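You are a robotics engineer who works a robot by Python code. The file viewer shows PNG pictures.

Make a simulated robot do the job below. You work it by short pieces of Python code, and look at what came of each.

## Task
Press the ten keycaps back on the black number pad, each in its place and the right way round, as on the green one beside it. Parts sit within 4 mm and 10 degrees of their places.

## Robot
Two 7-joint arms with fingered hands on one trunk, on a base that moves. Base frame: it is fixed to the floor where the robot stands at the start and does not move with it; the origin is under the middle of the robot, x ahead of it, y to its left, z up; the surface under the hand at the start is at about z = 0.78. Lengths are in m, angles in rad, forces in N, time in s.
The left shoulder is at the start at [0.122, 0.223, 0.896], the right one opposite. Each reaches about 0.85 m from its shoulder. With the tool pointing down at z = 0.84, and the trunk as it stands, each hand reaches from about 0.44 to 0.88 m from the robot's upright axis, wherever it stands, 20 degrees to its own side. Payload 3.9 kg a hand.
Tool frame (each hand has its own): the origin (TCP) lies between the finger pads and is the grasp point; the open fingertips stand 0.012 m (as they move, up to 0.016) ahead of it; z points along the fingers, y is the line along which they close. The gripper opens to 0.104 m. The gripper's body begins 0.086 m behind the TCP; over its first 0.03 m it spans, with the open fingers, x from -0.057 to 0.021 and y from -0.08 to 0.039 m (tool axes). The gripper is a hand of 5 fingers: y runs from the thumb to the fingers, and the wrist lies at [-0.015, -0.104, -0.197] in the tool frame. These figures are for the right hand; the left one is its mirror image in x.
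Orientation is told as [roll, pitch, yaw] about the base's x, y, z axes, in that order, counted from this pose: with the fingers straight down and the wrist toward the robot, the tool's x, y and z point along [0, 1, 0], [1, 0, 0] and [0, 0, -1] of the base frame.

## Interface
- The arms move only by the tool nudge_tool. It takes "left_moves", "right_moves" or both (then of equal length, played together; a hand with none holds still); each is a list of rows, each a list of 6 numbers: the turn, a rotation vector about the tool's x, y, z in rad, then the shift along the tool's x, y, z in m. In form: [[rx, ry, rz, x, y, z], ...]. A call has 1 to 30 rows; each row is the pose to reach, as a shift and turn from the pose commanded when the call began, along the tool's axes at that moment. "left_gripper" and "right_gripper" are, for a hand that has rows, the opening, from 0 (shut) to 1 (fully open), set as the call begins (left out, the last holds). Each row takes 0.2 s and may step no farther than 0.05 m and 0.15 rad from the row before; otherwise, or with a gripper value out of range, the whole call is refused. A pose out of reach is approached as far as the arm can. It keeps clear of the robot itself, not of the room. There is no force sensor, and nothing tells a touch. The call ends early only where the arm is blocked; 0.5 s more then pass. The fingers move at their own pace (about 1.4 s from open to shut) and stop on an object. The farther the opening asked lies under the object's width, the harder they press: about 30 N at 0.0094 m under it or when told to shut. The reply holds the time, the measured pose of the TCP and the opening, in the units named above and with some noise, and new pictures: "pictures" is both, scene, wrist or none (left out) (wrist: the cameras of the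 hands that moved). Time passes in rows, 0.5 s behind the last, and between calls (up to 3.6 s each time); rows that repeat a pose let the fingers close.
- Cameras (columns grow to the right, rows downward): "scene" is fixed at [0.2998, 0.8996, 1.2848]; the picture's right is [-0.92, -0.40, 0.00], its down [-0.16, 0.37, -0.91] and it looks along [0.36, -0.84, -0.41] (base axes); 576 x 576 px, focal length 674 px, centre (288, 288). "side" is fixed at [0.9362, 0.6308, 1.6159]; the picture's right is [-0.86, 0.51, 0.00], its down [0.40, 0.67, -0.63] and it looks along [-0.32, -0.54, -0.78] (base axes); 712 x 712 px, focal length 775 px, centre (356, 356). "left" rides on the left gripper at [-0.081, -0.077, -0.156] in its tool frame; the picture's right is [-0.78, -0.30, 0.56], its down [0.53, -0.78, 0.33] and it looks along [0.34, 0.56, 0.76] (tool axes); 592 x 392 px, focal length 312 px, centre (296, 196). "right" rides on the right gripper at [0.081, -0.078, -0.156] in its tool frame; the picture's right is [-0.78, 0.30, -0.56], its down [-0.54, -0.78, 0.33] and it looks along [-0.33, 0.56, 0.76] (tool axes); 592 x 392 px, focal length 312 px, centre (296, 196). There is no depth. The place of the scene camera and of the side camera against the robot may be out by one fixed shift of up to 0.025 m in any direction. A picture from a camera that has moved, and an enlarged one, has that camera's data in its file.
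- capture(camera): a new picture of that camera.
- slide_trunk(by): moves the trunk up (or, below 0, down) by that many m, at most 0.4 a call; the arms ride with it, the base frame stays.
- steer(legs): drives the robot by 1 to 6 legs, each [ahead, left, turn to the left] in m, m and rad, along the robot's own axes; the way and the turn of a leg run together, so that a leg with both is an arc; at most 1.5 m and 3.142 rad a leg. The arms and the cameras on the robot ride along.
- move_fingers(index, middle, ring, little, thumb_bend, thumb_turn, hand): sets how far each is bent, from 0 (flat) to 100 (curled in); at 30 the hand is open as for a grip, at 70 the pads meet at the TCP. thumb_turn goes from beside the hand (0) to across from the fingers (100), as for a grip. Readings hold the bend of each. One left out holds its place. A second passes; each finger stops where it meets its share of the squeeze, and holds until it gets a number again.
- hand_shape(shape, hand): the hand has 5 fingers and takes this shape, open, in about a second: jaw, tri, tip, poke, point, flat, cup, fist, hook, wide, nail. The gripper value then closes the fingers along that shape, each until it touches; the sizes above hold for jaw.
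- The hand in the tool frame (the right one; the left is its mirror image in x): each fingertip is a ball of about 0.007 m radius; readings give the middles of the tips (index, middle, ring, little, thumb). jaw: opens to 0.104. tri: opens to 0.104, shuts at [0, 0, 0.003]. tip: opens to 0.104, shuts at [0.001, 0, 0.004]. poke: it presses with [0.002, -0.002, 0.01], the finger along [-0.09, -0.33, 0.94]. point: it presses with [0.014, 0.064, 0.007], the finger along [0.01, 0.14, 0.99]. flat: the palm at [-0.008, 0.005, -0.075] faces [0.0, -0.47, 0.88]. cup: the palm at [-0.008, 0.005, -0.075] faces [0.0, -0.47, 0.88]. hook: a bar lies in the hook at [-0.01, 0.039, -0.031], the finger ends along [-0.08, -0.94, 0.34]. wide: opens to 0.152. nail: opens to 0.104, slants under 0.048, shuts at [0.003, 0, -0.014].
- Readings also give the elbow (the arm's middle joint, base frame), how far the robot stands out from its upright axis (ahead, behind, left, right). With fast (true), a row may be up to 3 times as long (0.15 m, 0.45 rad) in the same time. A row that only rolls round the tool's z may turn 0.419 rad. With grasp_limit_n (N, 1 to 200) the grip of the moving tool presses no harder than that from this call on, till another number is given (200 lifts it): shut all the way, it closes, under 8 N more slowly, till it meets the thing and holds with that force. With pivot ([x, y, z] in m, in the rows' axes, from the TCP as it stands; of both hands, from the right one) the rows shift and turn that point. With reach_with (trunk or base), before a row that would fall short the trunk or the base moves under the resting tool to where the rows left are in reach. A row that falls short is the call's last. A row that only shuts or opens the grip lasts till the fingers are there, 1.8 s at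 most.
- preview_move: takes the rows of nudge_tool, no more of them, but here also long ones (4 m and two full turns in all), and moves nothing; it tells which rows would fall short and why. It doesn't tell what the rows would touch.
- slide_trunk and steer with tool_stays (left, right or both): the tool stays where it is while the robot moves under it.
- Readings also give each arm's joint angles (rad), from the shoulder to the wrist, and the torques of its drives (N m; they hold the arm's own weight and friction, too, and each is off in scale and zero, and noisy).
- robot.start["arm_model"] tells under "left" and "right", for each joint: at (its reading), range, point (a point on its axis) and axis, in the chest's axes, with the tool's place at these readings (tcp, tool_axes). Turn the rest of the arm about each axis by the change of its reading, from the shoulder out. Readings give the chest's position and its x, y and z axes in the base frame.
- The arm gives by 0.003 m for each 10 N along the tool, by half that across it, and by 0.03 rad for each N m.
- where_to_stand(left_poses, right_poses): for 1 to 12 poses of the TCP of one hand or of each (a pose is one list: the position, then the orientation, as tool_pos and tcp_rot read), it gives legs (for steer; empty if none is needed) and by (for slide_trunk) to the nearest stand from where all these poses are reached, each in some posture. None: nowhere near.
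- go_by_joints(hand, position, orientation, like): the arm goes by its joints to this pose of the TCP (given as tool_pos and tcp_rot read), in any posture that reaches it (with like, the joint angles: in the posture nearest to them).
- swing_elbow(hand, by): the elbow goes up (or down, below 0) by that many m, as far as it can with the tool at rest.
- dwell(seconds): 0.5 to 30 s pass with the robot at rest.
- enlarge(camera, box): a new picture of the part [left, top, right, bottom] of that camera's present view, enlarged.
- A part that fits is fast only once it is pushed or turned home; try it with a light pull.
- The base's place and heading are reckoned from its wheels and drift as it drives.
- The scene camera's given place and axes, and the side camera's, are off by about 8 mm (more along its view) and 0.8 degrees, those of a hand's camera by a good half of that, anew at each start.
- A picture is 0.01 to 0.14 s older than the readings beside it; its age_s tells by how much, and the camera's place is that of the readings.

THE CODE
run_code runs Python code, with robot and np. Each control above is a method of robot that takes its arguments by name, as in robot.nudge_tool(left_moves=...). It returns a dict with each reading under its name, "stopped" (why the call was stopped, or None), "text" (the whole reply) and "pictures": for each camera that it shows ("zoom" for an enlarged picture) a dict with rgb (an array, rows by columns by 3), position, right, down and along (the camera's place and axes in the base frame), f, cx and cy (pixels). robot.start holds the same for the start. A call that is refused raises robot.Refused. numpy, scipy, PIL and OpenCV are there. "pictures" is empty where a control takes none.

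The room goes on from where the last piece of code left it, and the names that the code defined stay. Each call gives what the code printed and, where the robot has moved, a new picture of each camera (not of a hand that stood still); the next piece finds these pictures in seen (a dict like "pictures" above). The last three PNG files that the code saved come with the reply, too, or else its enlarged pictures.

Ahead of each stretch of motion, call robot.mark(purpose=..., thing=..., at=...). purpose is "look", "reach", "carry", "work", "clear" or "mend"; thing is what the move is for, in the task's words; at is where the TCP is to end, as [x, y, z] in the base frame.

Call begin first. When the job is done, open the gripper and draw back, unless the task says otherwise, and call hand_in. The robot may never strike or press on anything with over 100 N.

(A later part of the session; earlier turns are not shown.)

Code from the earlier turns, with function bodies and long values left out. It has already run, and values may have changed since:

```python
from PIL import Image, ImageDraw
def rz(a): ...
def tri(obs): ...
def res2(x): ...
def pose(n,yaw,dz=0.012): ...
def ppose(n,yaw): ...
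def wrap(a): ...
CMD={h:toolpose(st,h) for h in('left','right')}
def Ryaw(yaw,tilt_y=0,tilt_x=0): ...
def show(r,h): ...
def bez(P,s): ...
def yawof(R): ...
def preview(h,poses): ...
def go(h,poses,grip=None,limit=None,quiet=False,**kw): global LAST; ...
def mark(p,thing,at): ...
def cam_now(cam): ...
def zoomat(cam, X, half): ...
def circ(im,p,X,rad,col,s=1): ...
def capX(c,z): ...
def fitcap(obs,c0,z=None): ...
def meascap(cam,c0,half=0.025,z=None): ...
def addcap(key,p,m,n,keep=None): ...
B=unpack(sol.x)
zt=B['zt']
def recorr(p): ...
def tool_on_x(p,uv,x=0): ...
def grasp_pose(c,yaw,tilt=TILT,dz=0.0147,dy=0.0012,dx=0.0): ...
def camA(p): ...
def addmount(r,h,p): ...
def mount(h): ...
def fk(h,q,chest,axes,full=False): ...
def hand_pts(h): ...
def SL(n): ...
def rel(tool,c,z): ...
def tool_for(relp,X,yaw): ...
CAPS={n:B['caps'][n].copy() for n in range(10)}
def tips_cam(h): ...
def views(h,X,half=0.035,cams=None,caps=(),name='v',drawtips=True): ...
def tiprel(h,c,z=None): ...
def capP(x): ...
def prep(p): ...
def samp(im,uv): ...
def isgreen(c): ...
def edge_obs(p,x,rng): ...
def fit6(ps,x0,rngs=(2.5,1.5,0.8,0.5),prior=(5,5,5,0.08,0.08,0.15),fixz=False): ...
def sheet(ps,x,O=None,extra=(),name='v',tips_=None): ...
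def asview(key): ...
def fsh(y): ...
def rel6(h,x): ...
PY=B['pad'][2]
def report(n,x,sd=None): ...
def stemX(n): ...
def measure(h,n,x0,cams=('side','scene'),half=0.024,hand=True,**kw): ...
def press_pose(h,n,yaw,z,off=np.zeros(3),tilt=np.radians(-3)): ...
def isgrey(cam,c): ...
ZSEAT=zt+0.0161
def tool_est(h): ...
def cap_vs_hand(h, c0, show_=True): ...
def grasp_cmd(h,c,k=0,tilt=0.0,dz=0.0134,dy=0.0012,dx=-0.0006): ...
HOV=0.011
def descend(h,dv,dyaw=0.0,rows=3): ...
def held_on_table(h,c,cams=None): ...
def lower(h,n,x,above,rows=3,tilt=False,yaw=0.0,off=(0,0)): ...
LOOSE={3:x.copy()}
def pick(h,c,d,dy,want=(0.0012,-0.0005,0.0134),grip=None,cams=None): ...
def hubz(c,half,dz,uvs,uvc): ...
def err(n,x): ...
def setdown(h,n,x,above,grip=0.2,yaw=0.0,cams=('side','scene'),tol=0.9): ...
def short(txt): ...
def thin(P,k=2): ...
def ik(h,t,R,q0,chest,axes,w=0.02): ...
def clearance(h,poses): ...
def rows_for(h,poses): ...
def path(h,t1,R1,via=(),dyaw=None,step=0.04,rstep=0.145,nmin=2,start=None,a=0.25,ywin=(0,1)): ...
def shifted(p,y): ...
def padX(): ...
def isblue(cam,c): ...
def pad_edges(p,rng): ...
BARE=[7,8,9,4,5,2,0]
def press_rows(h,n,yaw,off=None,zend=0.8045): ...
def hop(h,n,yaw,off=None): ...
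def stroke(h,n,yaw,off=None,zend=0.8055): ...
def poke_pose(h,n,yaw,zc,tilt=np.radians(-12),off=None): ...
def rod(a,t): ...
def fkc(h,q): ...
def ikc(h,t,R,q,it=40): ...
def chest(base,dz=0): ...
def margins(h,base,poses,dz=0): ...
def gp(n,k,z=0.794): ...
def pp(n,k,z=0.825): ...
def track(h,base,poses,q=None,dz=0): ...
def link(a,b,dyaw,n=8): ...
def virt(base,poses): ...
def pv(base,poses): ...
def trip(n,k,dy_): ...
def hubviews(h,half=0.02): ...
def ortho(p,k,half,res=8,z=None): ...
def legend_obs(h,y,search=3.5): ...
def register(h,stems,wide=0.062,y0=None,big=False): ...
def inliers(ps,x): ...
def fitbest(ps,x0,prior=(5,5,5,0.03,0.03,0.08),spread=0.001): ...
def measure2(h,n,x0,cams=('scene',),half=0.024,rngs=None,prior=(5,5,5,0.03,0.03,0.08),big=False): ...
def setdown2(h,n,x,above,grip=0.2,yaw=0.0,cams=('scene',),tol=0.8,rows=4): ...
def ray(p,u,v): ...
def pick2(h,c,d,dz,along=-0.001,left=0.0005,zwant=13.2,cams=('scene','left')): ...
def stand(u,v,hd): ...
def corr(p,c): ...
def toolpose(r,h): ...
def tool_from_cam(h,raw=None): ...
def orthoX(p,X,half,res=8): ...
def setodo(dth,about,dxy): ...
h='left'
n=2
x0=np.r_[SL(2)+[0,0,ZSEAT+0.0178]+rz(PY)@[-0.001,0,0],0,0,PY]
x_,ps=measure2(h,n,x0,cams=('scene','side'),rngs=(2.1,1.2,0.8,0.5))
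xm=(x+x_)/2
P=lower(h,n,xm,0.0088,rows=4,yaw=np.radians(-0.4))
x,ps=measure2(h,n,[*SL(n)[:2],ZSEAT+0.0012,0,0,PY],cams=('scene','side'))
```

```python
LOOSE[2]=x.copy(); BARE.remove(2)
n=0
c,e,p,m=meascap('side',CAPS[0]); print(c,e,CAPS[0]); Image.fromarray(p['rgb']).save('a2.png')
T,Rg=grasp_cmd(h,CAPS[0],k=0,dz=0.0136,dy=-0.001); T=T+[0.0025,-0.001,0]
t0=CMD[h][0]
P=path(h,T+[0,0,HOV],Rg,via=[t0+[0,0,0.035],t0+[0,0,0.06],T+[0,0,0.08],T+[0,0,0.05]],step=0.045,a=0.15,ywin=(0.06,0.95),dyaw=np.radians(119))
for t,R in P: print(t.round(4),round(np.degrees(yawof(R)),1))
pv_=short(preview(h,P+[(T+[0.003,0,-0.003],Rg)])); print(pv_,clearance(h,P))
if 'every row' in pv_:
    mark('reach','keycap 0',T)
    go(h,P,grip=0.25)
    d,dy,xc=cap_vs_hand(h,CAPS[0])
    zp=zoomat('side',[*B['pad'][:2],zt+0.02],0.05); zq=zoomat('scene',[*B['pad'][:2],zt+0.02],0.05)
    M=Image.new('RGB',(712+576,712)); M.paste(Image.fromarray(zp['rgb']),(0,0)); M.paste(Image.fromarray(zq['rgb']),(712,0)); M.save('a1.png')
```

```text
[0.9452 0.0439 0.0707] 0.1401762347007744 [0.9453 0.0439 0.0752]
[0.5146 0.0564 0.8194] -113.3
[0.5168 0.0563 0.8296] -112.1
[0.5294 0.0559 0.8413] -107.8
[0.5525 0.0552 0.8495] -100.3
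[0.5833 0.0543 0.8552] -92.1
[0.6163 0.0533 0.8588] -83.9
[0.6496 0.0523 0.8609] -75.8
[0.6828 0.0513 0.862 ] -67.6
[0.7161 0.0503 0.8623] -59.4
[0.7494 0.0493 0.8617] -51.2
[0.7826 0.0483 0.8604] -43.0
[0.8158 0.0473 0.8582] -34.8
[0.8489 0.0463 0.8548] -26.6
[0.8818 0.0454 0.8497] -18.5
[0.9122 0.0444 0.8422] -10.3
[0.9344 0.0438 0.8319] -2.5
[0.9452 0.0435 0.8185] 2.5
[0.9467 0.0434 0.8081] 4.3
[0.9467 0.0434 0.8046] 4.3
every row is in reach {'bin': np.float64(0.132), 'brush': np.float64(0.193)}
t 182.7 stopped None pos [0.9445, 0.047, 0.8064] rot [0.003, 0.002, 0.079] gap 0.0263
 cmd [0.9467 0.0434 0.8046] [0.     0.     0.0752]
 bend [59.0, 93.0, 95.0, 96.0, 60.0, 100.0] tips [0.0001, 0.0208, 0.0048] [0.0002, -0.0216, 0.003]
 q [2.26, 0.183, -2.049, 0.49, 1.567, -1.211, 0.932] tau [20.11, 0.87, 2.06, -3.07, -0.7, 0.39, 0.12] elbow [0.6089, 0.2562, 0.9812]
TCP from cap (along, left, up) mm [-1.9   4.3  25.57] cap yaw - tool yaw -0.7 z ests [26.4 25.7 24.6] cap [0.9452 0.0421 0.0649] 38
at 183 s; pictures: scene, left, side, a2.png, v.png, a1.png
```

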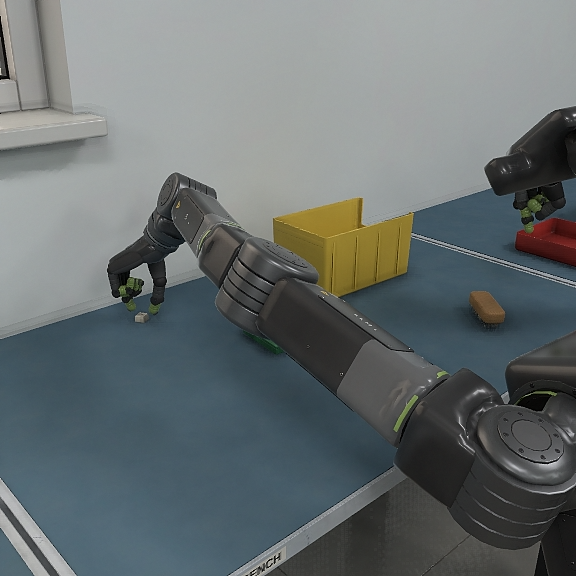

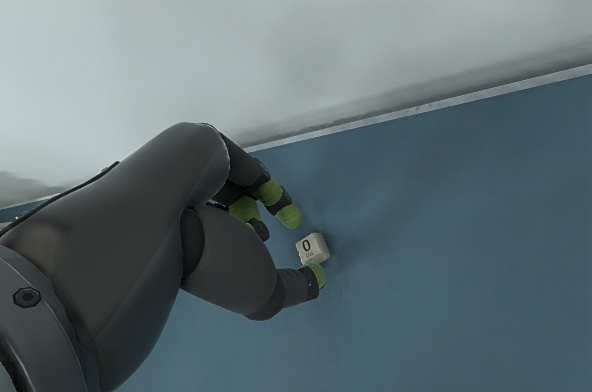

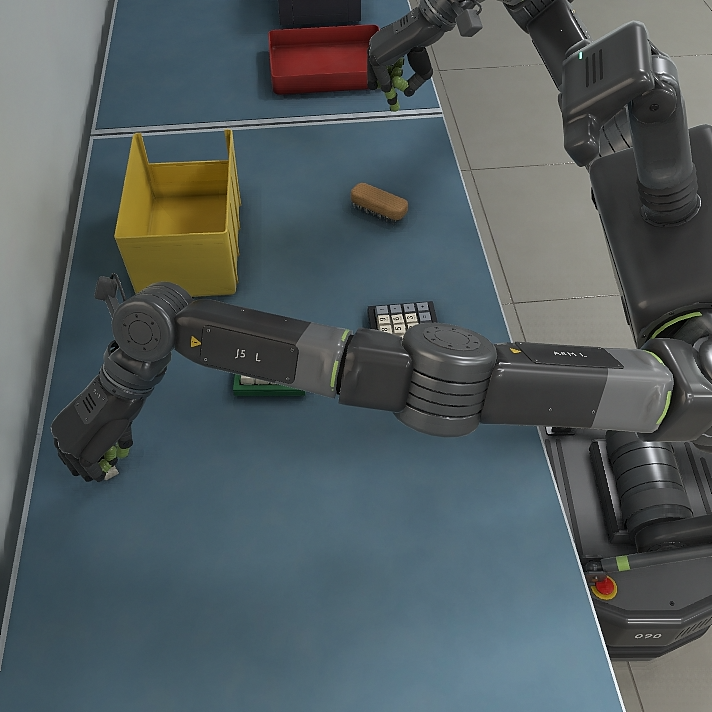

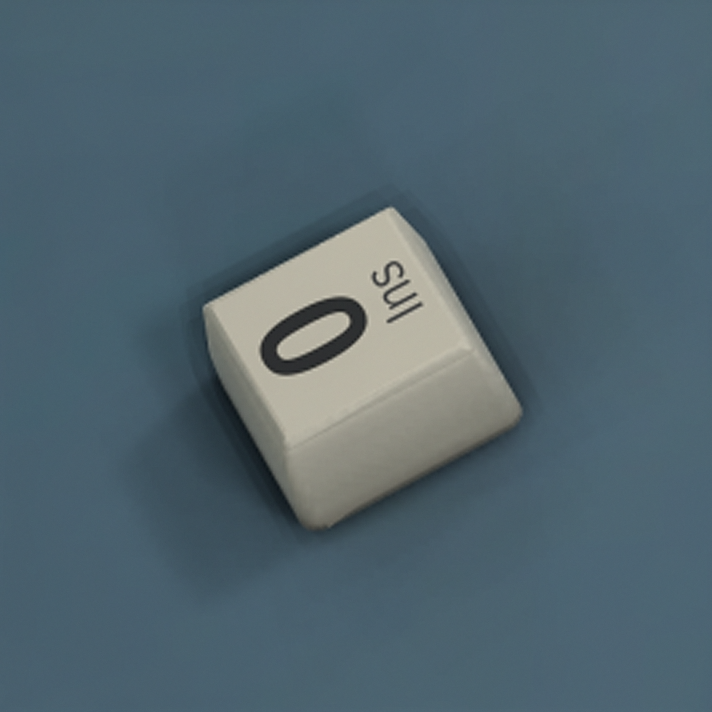

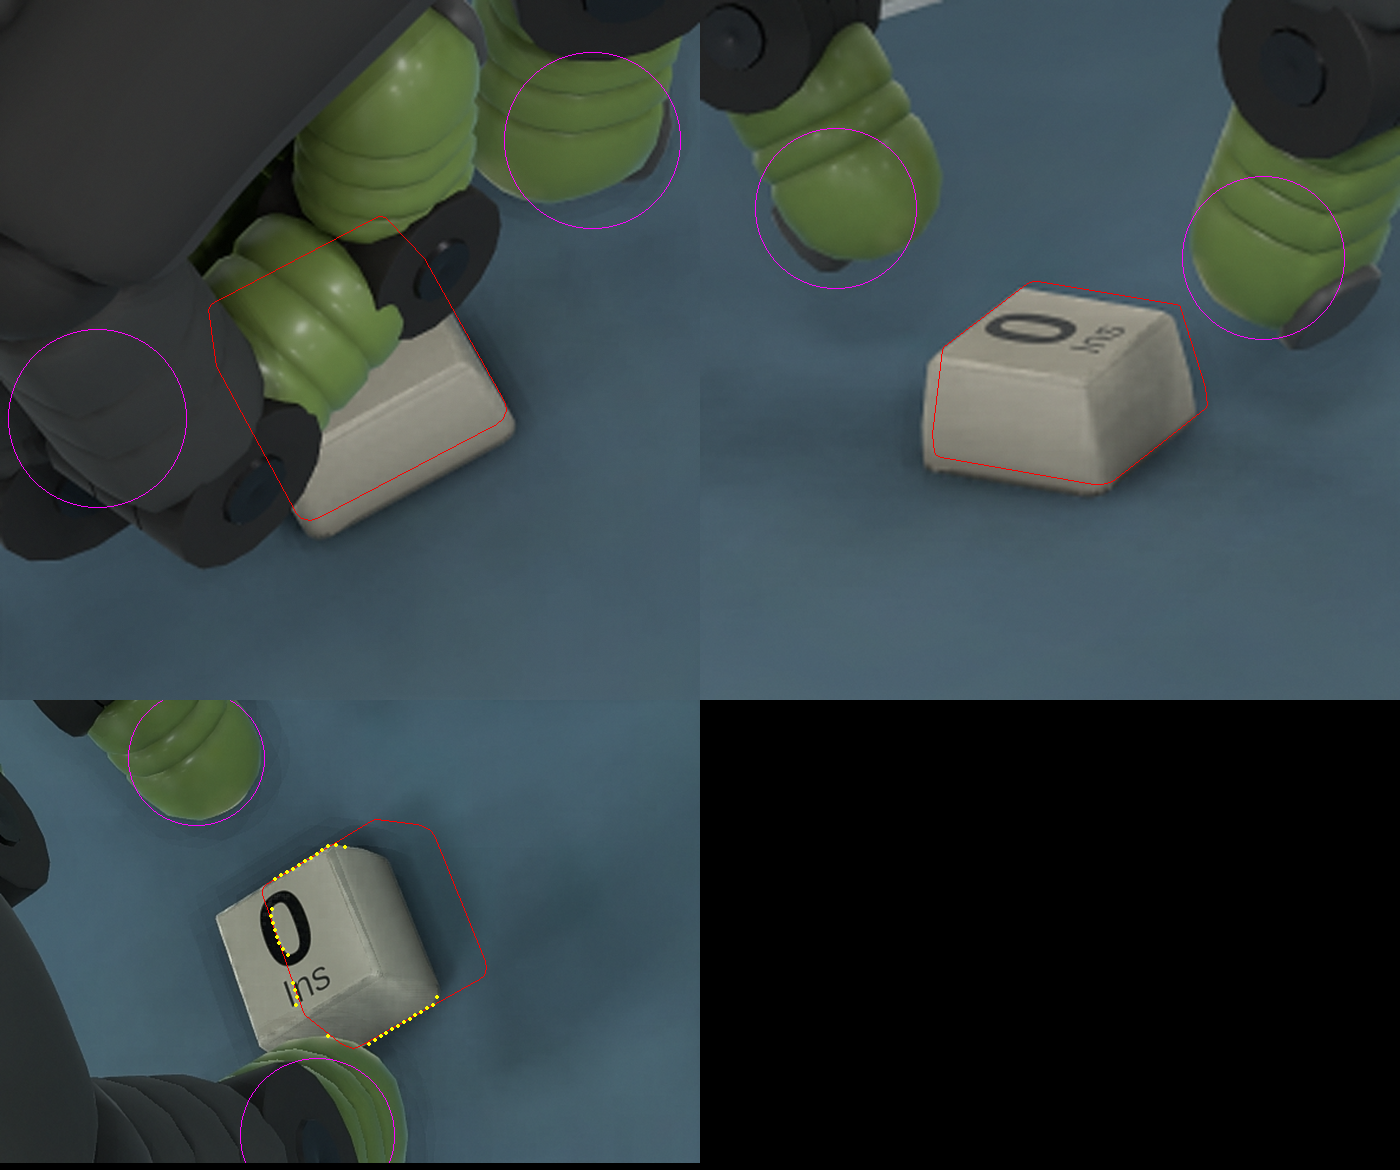

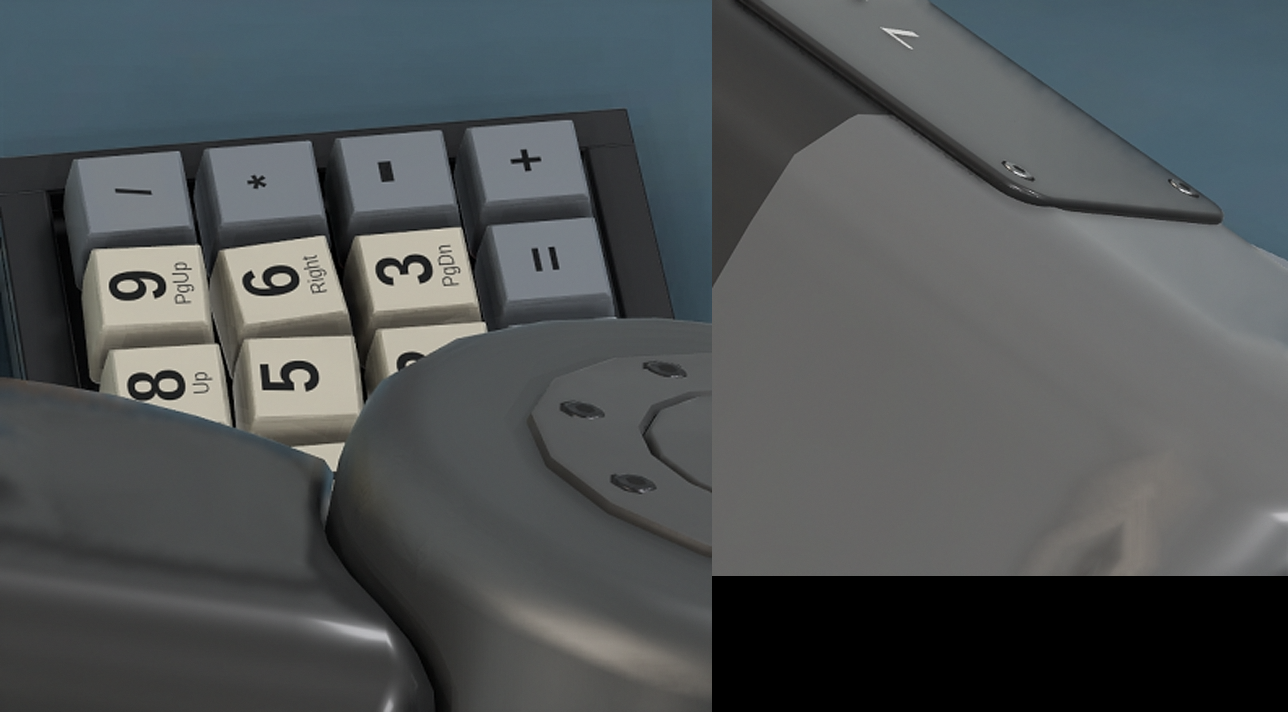

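```python
d,dy,xc=cap_vs_hand(h,CAPS[0]+[0,0.004,0])
```

```text
TCP from cap (along, left, up) mm [-1.95 -1.68 25.57] cap yaw - tool yaw -0.2 z ests [26.4 25.7 24.6] cap [0.9448 0.0481 0.0737] 66
at 183 s; pictures: v.png
```

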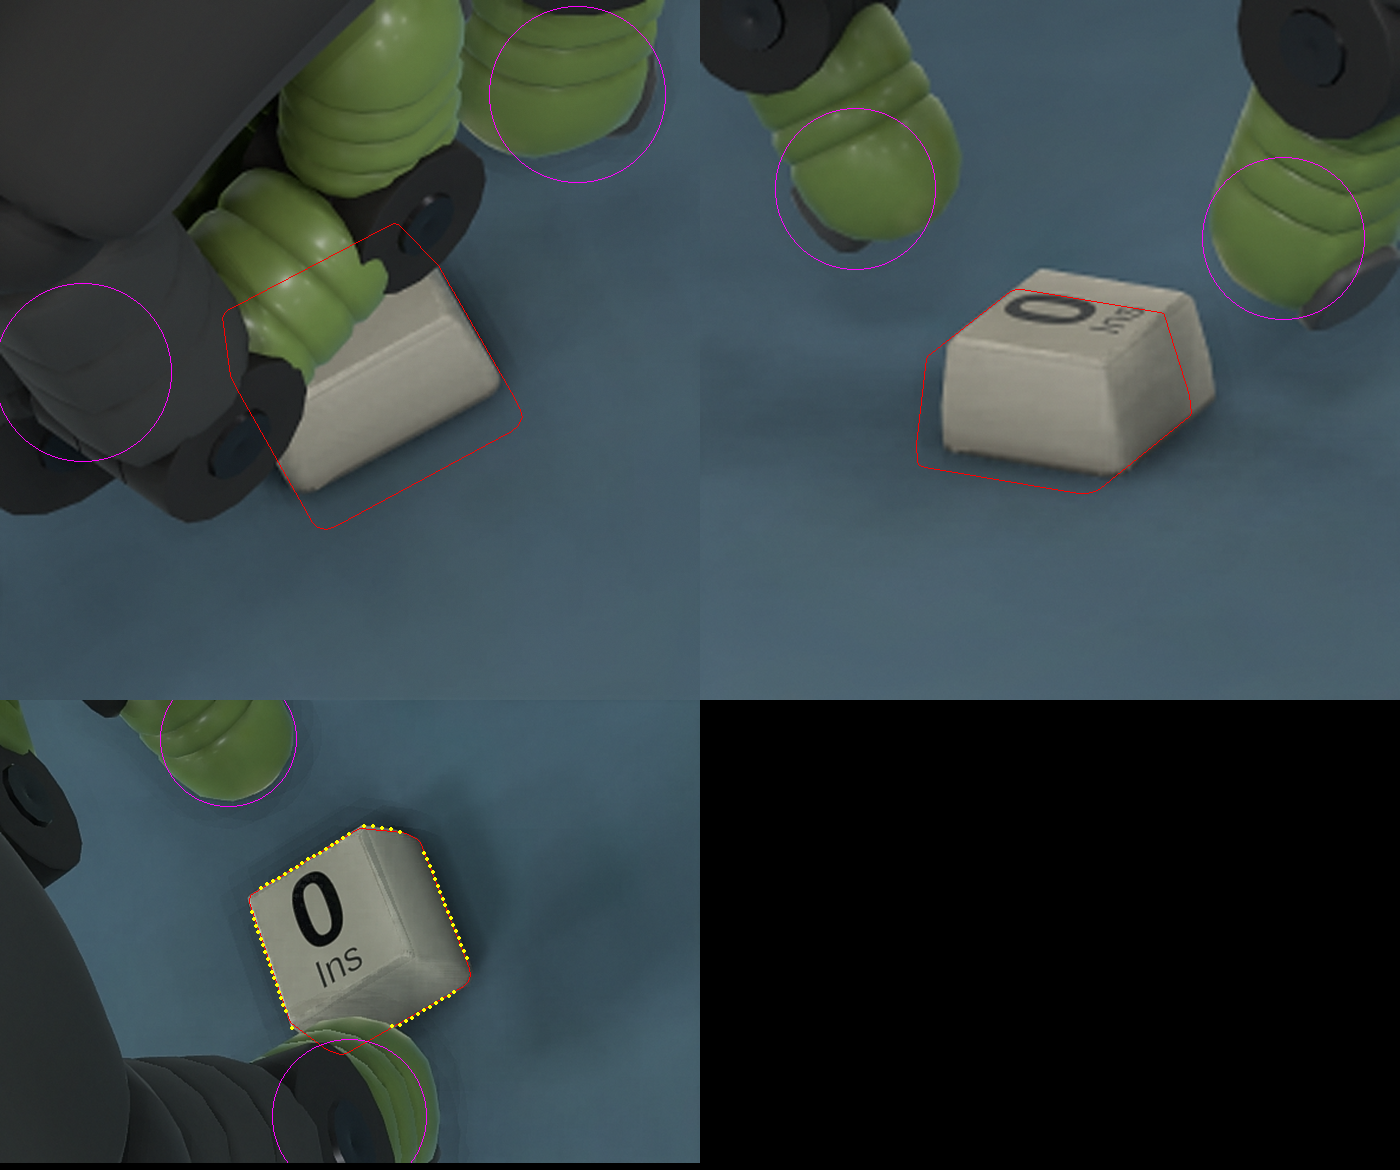

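```python
x,ps=pick2(h,CAPS[0],d,-0.0131,along=-0.0008,left=0.0005,cams=('scene','side'))
hv=hubviews(h)
```

```text
z after descent [12.9 12.4 11.5]
t 185.0 stopped None pos [0.9458, 0.0507, 0.7931] rot [0.003, 0.0, 0.079] gap 0.0125
 cmd [0.9477 0.0457 0.7915] [0.     0.     0.0752]
 bend [65.0, 95.0, 97.0, 99.0, 64.0, 100.0] tips [-0.001, 0.0127, 0.0043] [0.0001, -0.0155, 0.0029]
 q [2.248, 0.206, -2.051, 0.531, 1.552, -1.192, 0.962] tau [19.22, 0.8, 2.66, -2.82, -0.54, 0.35, 0.06] elbow [0.6132, 0.2586, 0.9772]
cap shift [-1.31 -0.28  0.06] -2.2 z ests [13.1 12.5 11.5] tips [[14.2, 2.3, 8.0], [-14.0, 3.4, 9.4]]
at 185 s; pictures: scene, left, side, v.png, a1.png
```

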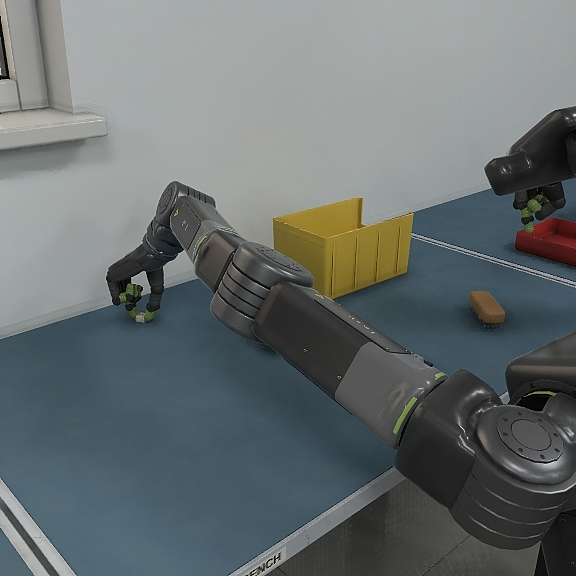

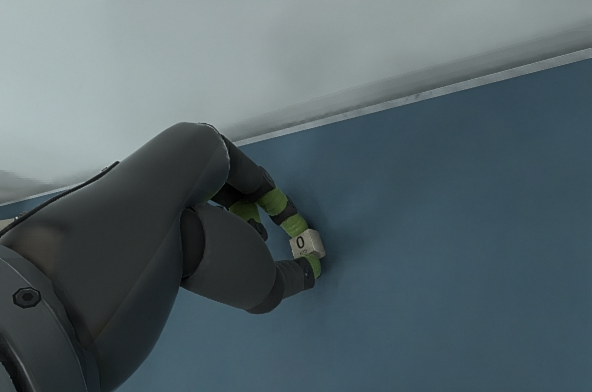

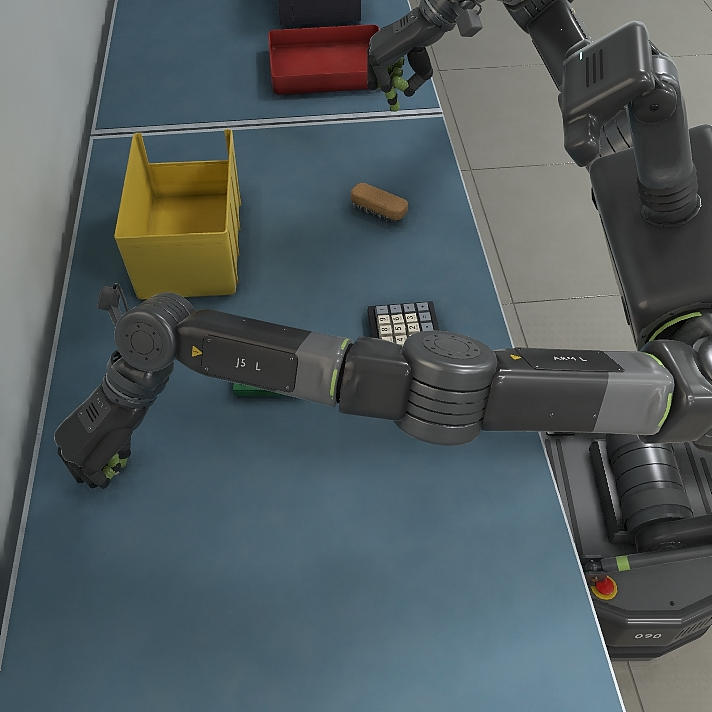

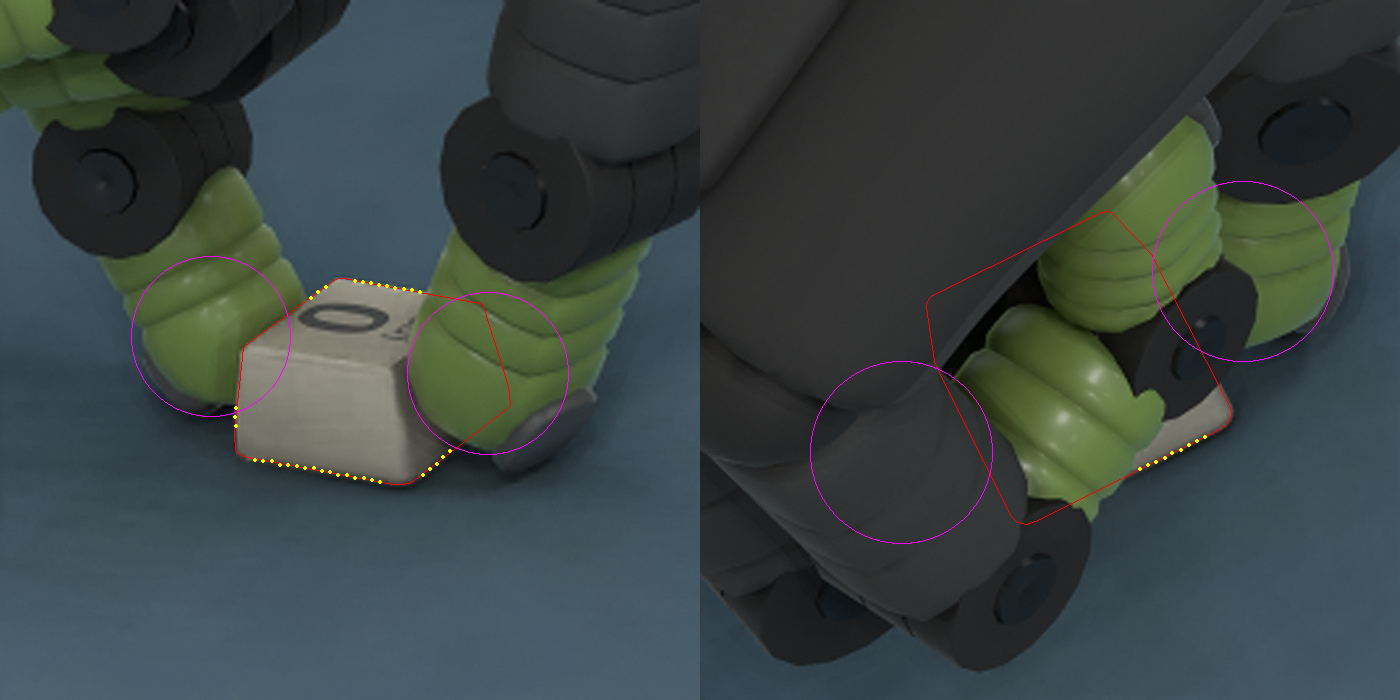

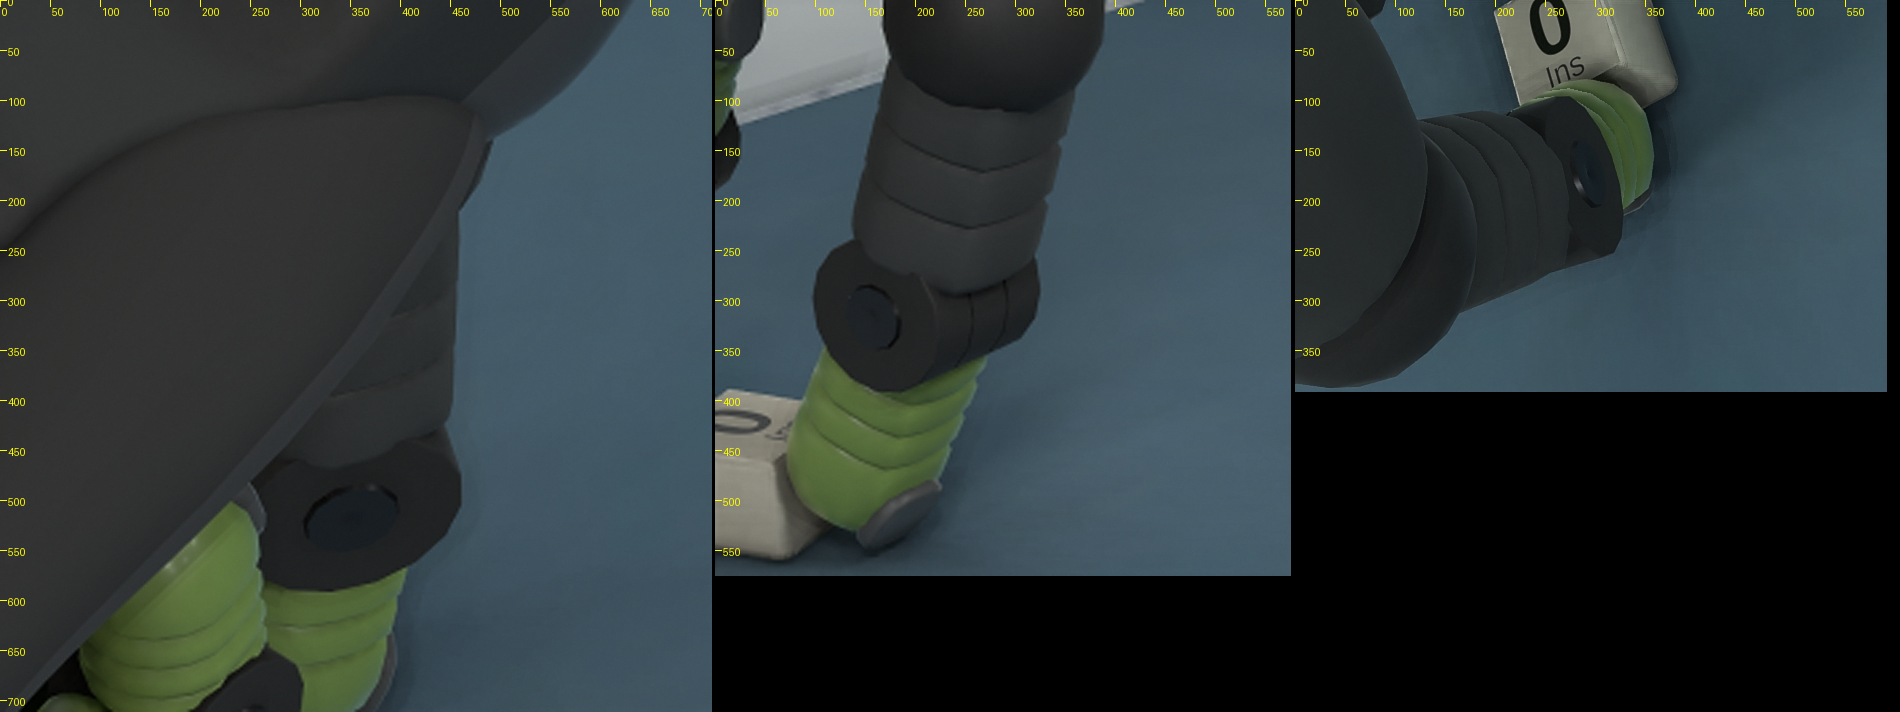

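```python
pa,pb,pc=hv; c0=CAPS[0]
X,e=tri([(pa,np.array([352.,519.])),(pb,np.array([159.,317.]))]); print('left hub',((X-np.r_[x[:2],zt])@rz(c0[2])*1000).round(1),e)
n=0
Rp=Ryaw(PY+np.radians(1.5))
T=np.r_[SL(0)[:2]+[0.0022,-0.0012]-(rz(PY)@[0.001,-0.0002,0])[:2],ZSEAT+0.0285]; print(SL(0),T)
t0=CMD[h][0]
P=path(h,T,Rp,via=[t0+[0,0,0.04],t0+[0,0,0.085],T+[0,0,0.04],T+[0,0,0.025]],step=0.04,a=0.2,ywin=(0.1,0.92))
for t,R in P: print(t.round(4),round(np.degrees(yawof(R)),1))
print(short(preview(h,P+[(T-[0,0,0.011],Rp),(T-[0.003,-0.003,0.011],Rp)])),clearance(h,P))
```

```text
left hub [-21.9   9.5  30.8] [[0.2, -1.0], [-0.6, 0.4]]
[0.5011 0.082  0.    ] [0.5025 0.0814 0.8246]
[0.9477 0.0457 0.796 ] 4.3
[0.9451 0.0459 0.8091] 4.3
[0.93   0.0471 0.825 ] 3.6
[0.9013 0.0494 0.8371] 2.0
[0.8646 0.0523 0.8455] -0.4
[0.827  0.0554 0.8508] -2.8
[0.7893 0.0584 0.8543] -5.3
[0.7514 0.0614 0.8564] -7.7
[0.7135 0.0645 0.8575] -10.2
[0.6756 0.0675 0.8576] -12.6
[0.6377 0.0706 0.8569] -15.0
[0.5998 0.0736 0.855 ] -17.5
[0.5624 0.0766 0.8515] -19.9
[0.5316 0.0791 0.8465] -21.8
[0.5105 0.0808 0.8393] -22.8
[0.5027 0.0814 0.8291] -23.0
[0.5025 0.0814 0.8246] -23.0
every row is in reach {'bin': np.float64(0.14), 'brush': np.float64(0.236)}
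at 185 s; pictures: scene, side
```

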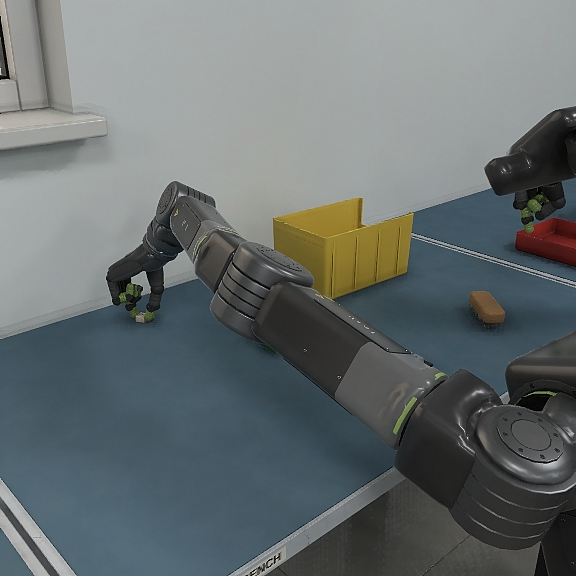

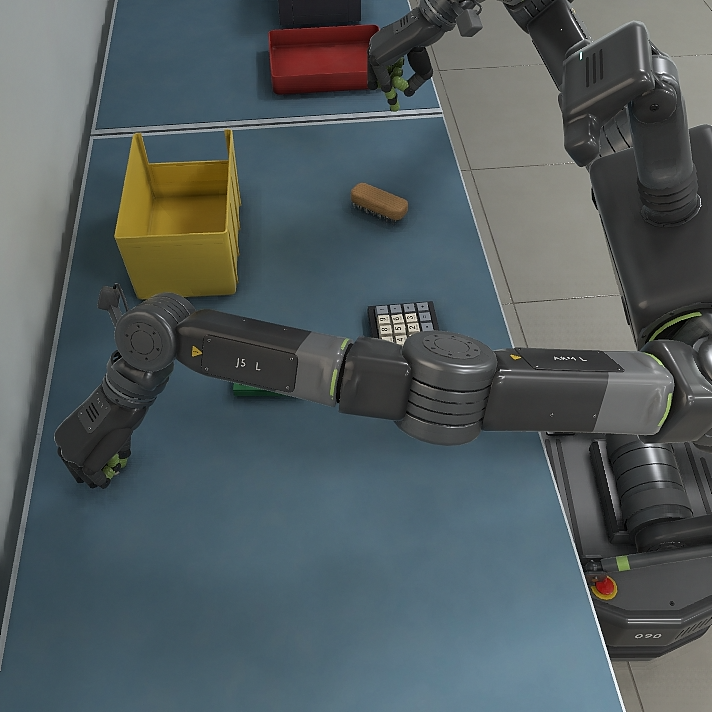

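```python
mark('carry','keycap 0',T)
go(h,P)
x,ps=measure2(h,n,[*SL(n)[:2],ZSEAT+0.0175,0,0,PY],cams=('scene','side'),rngs=(4,3,2,1.2,0.8,0.5))
```

```text
t 189.6 stopped None pos [0.5002, 0.0848, 0.8274] rot [0.001, 0.001, -0.396] gap 0.0118
 cmd [0.5025 0.0814 0.8246] [ 0.      0.     -0.4013]
 bend [65.0, 97.0, 99.0, 99.0, 64.0, 100.0] tips [-0.001, 0.0127, 0.0043] [0.0001, -0.0155, 0.0029]
 q [2.648, 0.499, -1.648, 2.34, 1.559, -1.583, 1.943] tau [9.14, 0.77, 4.35, -3.75, -0.89, -0.26, 0.06] elbow [0.5904, 0.3794, 1.0779]
register left legends [6, 3, 7, '/', '-', '+', '=', '.'] stems [] edges 7 [ 1.32 -0.46 -1.25] [-1.1  0.2 -5. ] legend rms 0.09
cap 0: up -2.39 left -2.38 above seat 17.46 tilt [-1.8  0.7] yaw 0.6 [0.62 0.58 0.31 6.63 3.93 1.28]
at 190 s; pictures: scene, left, side, v.png
```

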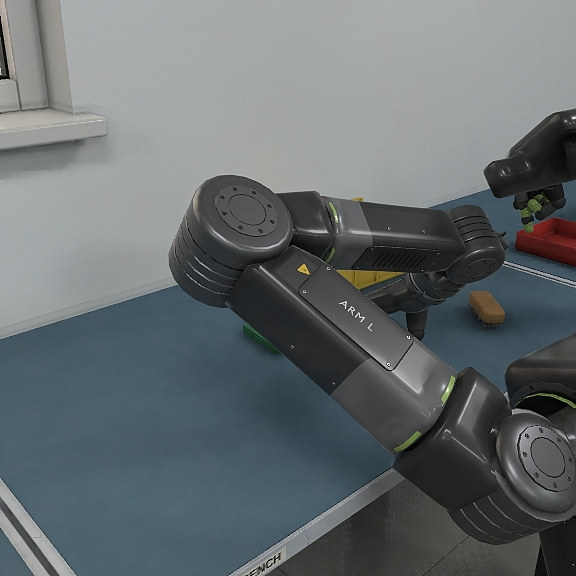

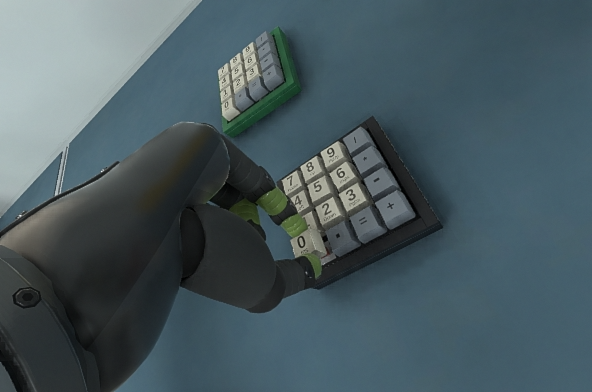

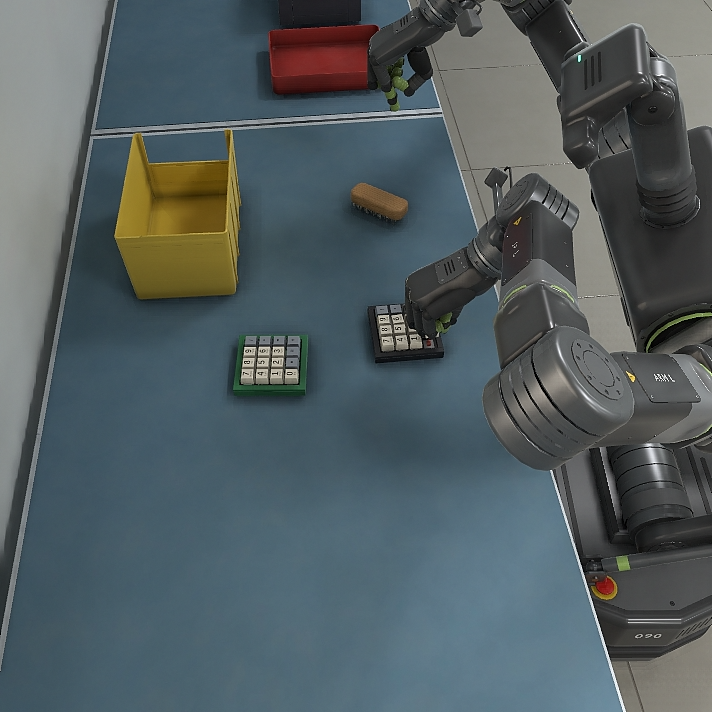

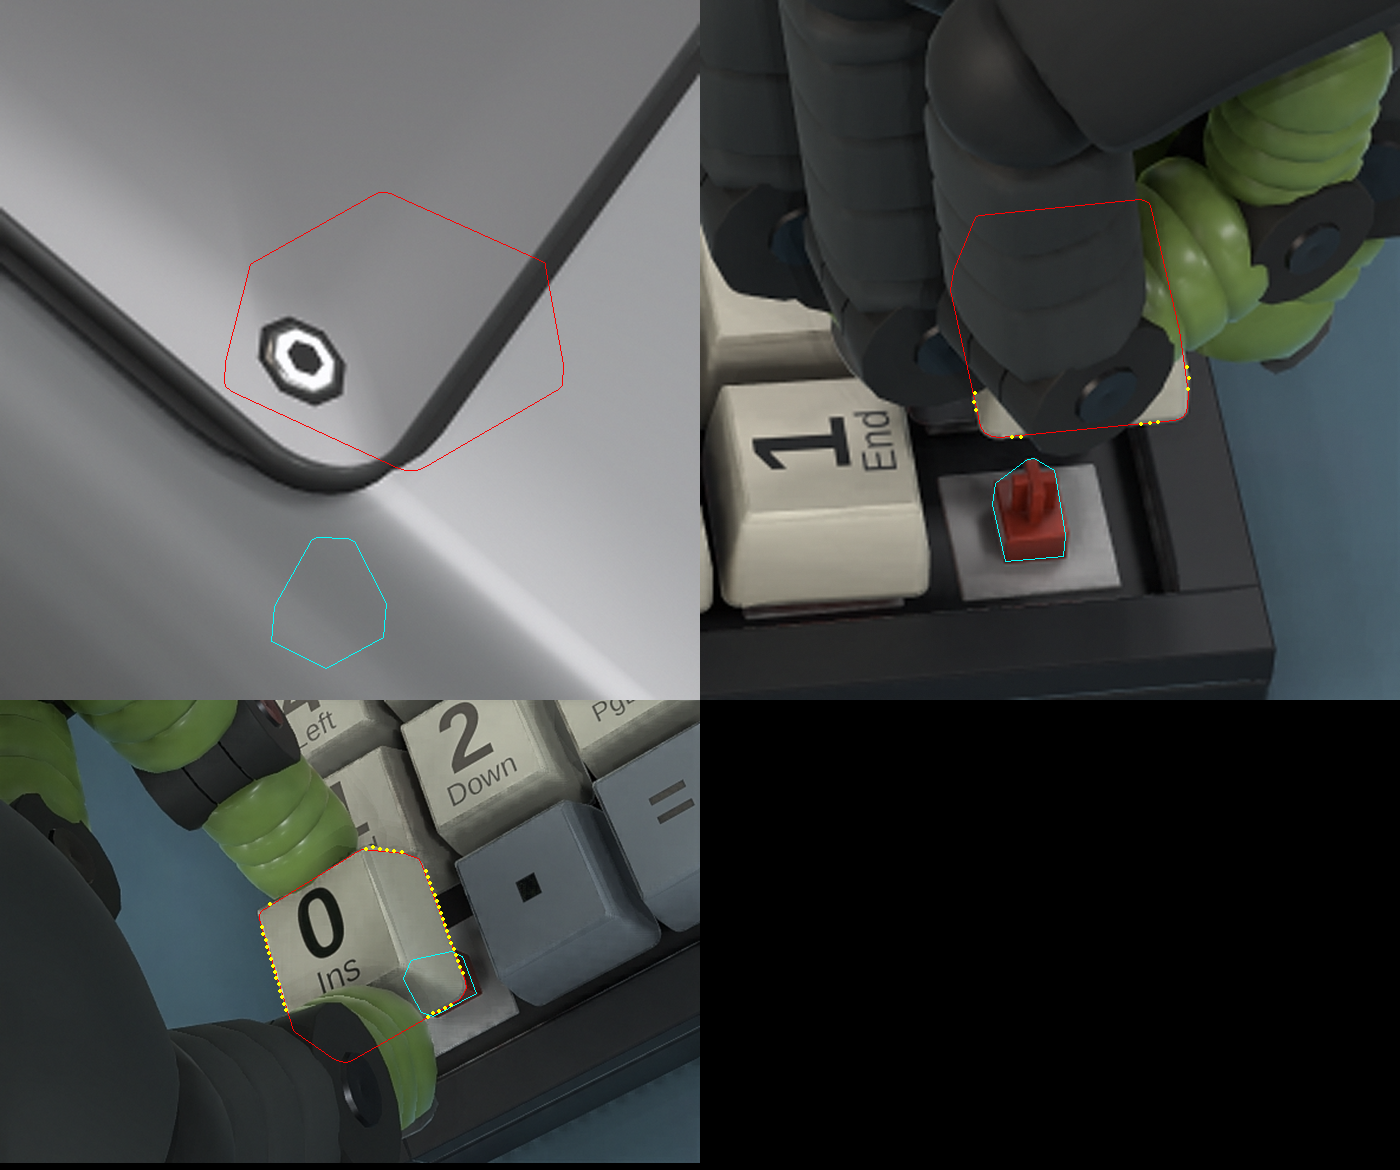

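```python
x,ps=measure2(h,n,x,cams=('side',))
P=lower(h,n,x,0.0083,rows=4,yaw=0.0,off=(-0.0001,0.0001))
pv_=short(preview(h,P)); print(pv_); assert 'every row' in pv_
mark('carry','keycap 0',P[-1][0])
go(h,P,quiet=True)
x,ps=measure2(h,n,[*SL(n)[:2],ZSEAT+0.0083,0,0,PY],cams=('side',),rngs=(2.1,1.2,0.8,0.5))
```

```text
register left legends [6, 3, 7, '/', '-', '+', '=', '.'] stems [] edges 6 [ 1.33 -0.46 -1.25] [-1.1  0.2 -5. ] legend rms 0.09
cap 0: up -2.38 left -2.36 above seat 17.45 tilt [-1.7  0.8] yaw 0.7 [0.51 0.5  0.27 5.44 3.41 1.21]
every row is in reach
register left legends [6, 3, 7, '/', '-', '+', '=', '.'] stems [] edges 6 [ 0.76 -0.66 -0.23] [-1.6 -0.  -6.1] legend rms 0.09
cap 0: up -0.28 left -0.19 above seat 8.02 tilt [-2.  -0.7] yaw -1.3 [0.32 0.37 0.36 3.85 1.65 1.52]
at 191 s; pictures: scene, left, side, v.png
```

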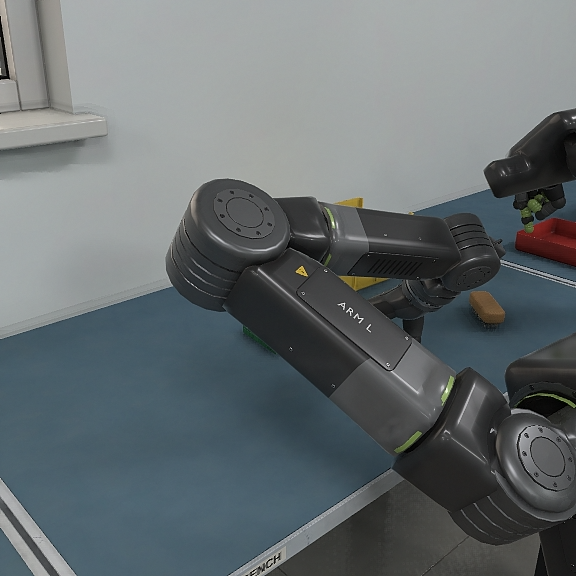

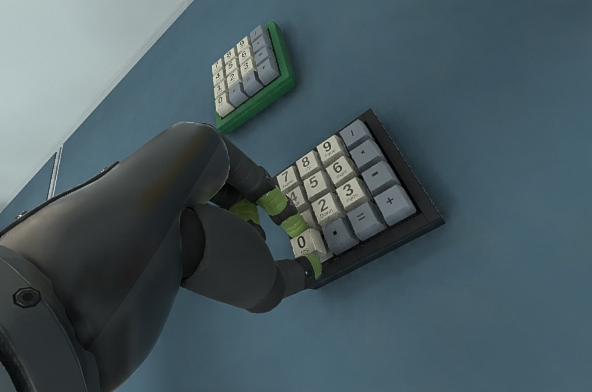

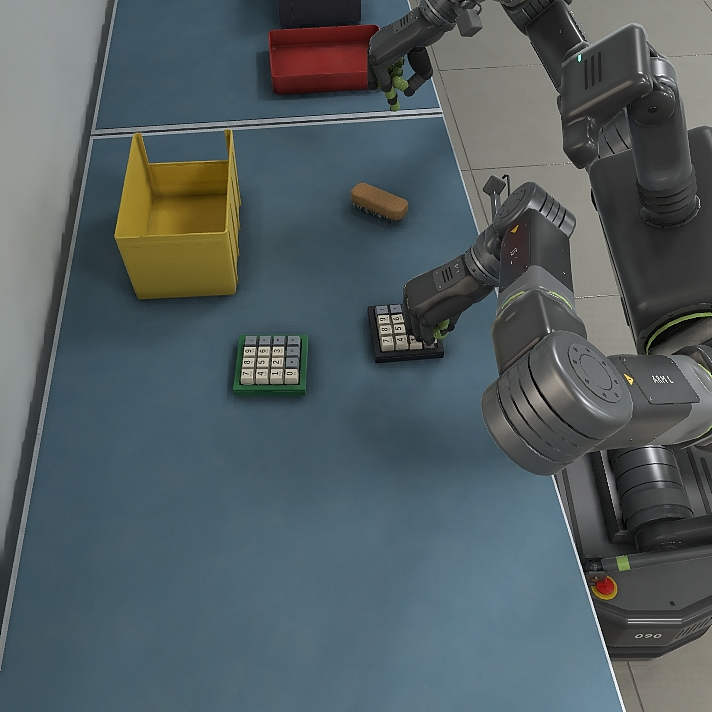

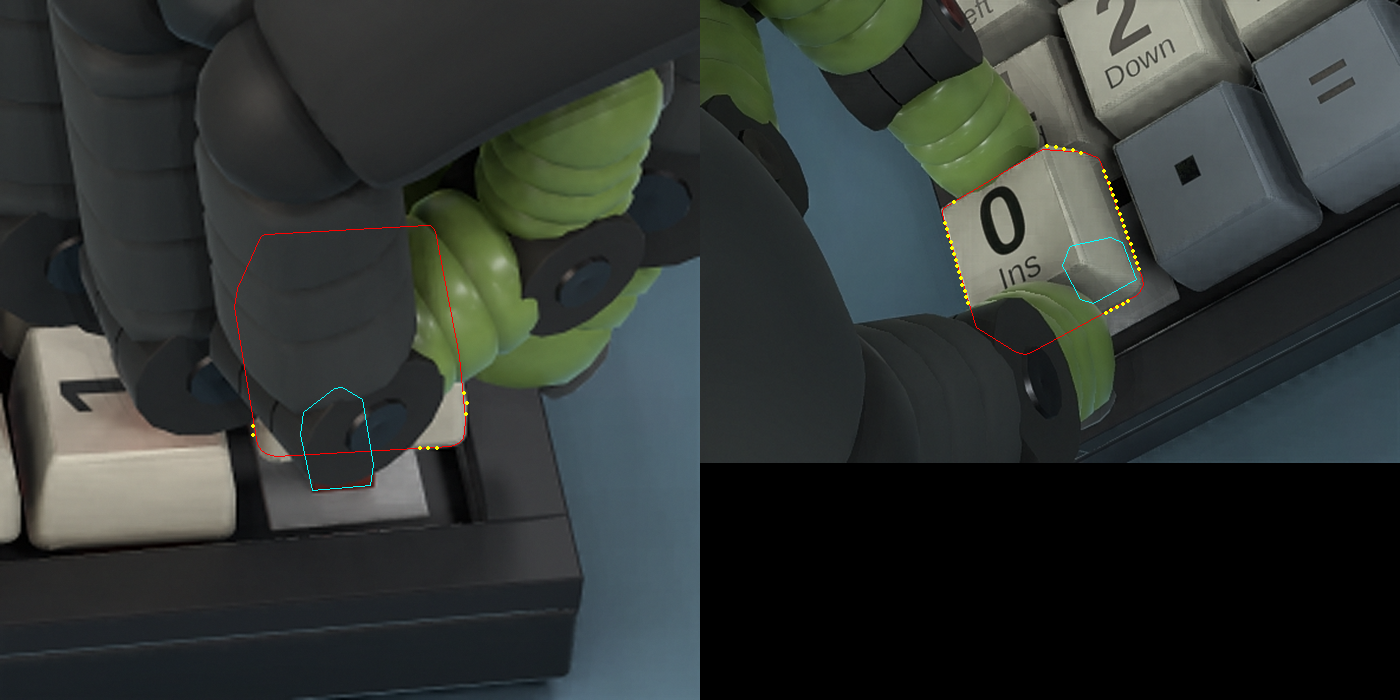

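```python
t0,Ra=CMD[h]
mark('clear','keycap 0',t0+[0,0,0.001])
go(h,[(t0+[0,0,0.001],Ra)],grip=0.2,quiet=True)
x,ps=measure2(h,n,[*SL(n)[:2],ZSEAT+0.0012,0,0,PY],cams=('side',))
```

```text
register left legends [6, 3, 7, '/', '-', '+', '=', '.'] stems [] edges 13 [ 1.55 -1.37 -0.21] [-0.6  0.2 -3.7] legend rms 0.1
cap 0: up -0.45 left 1.73 above seat 2.66 tilt [18.4 -0.5] yaw 0.3 [0.2  0.18 0.29 2.26 1.67 1.18]
at 192 s; pictures: scene, left, side, v.png
```

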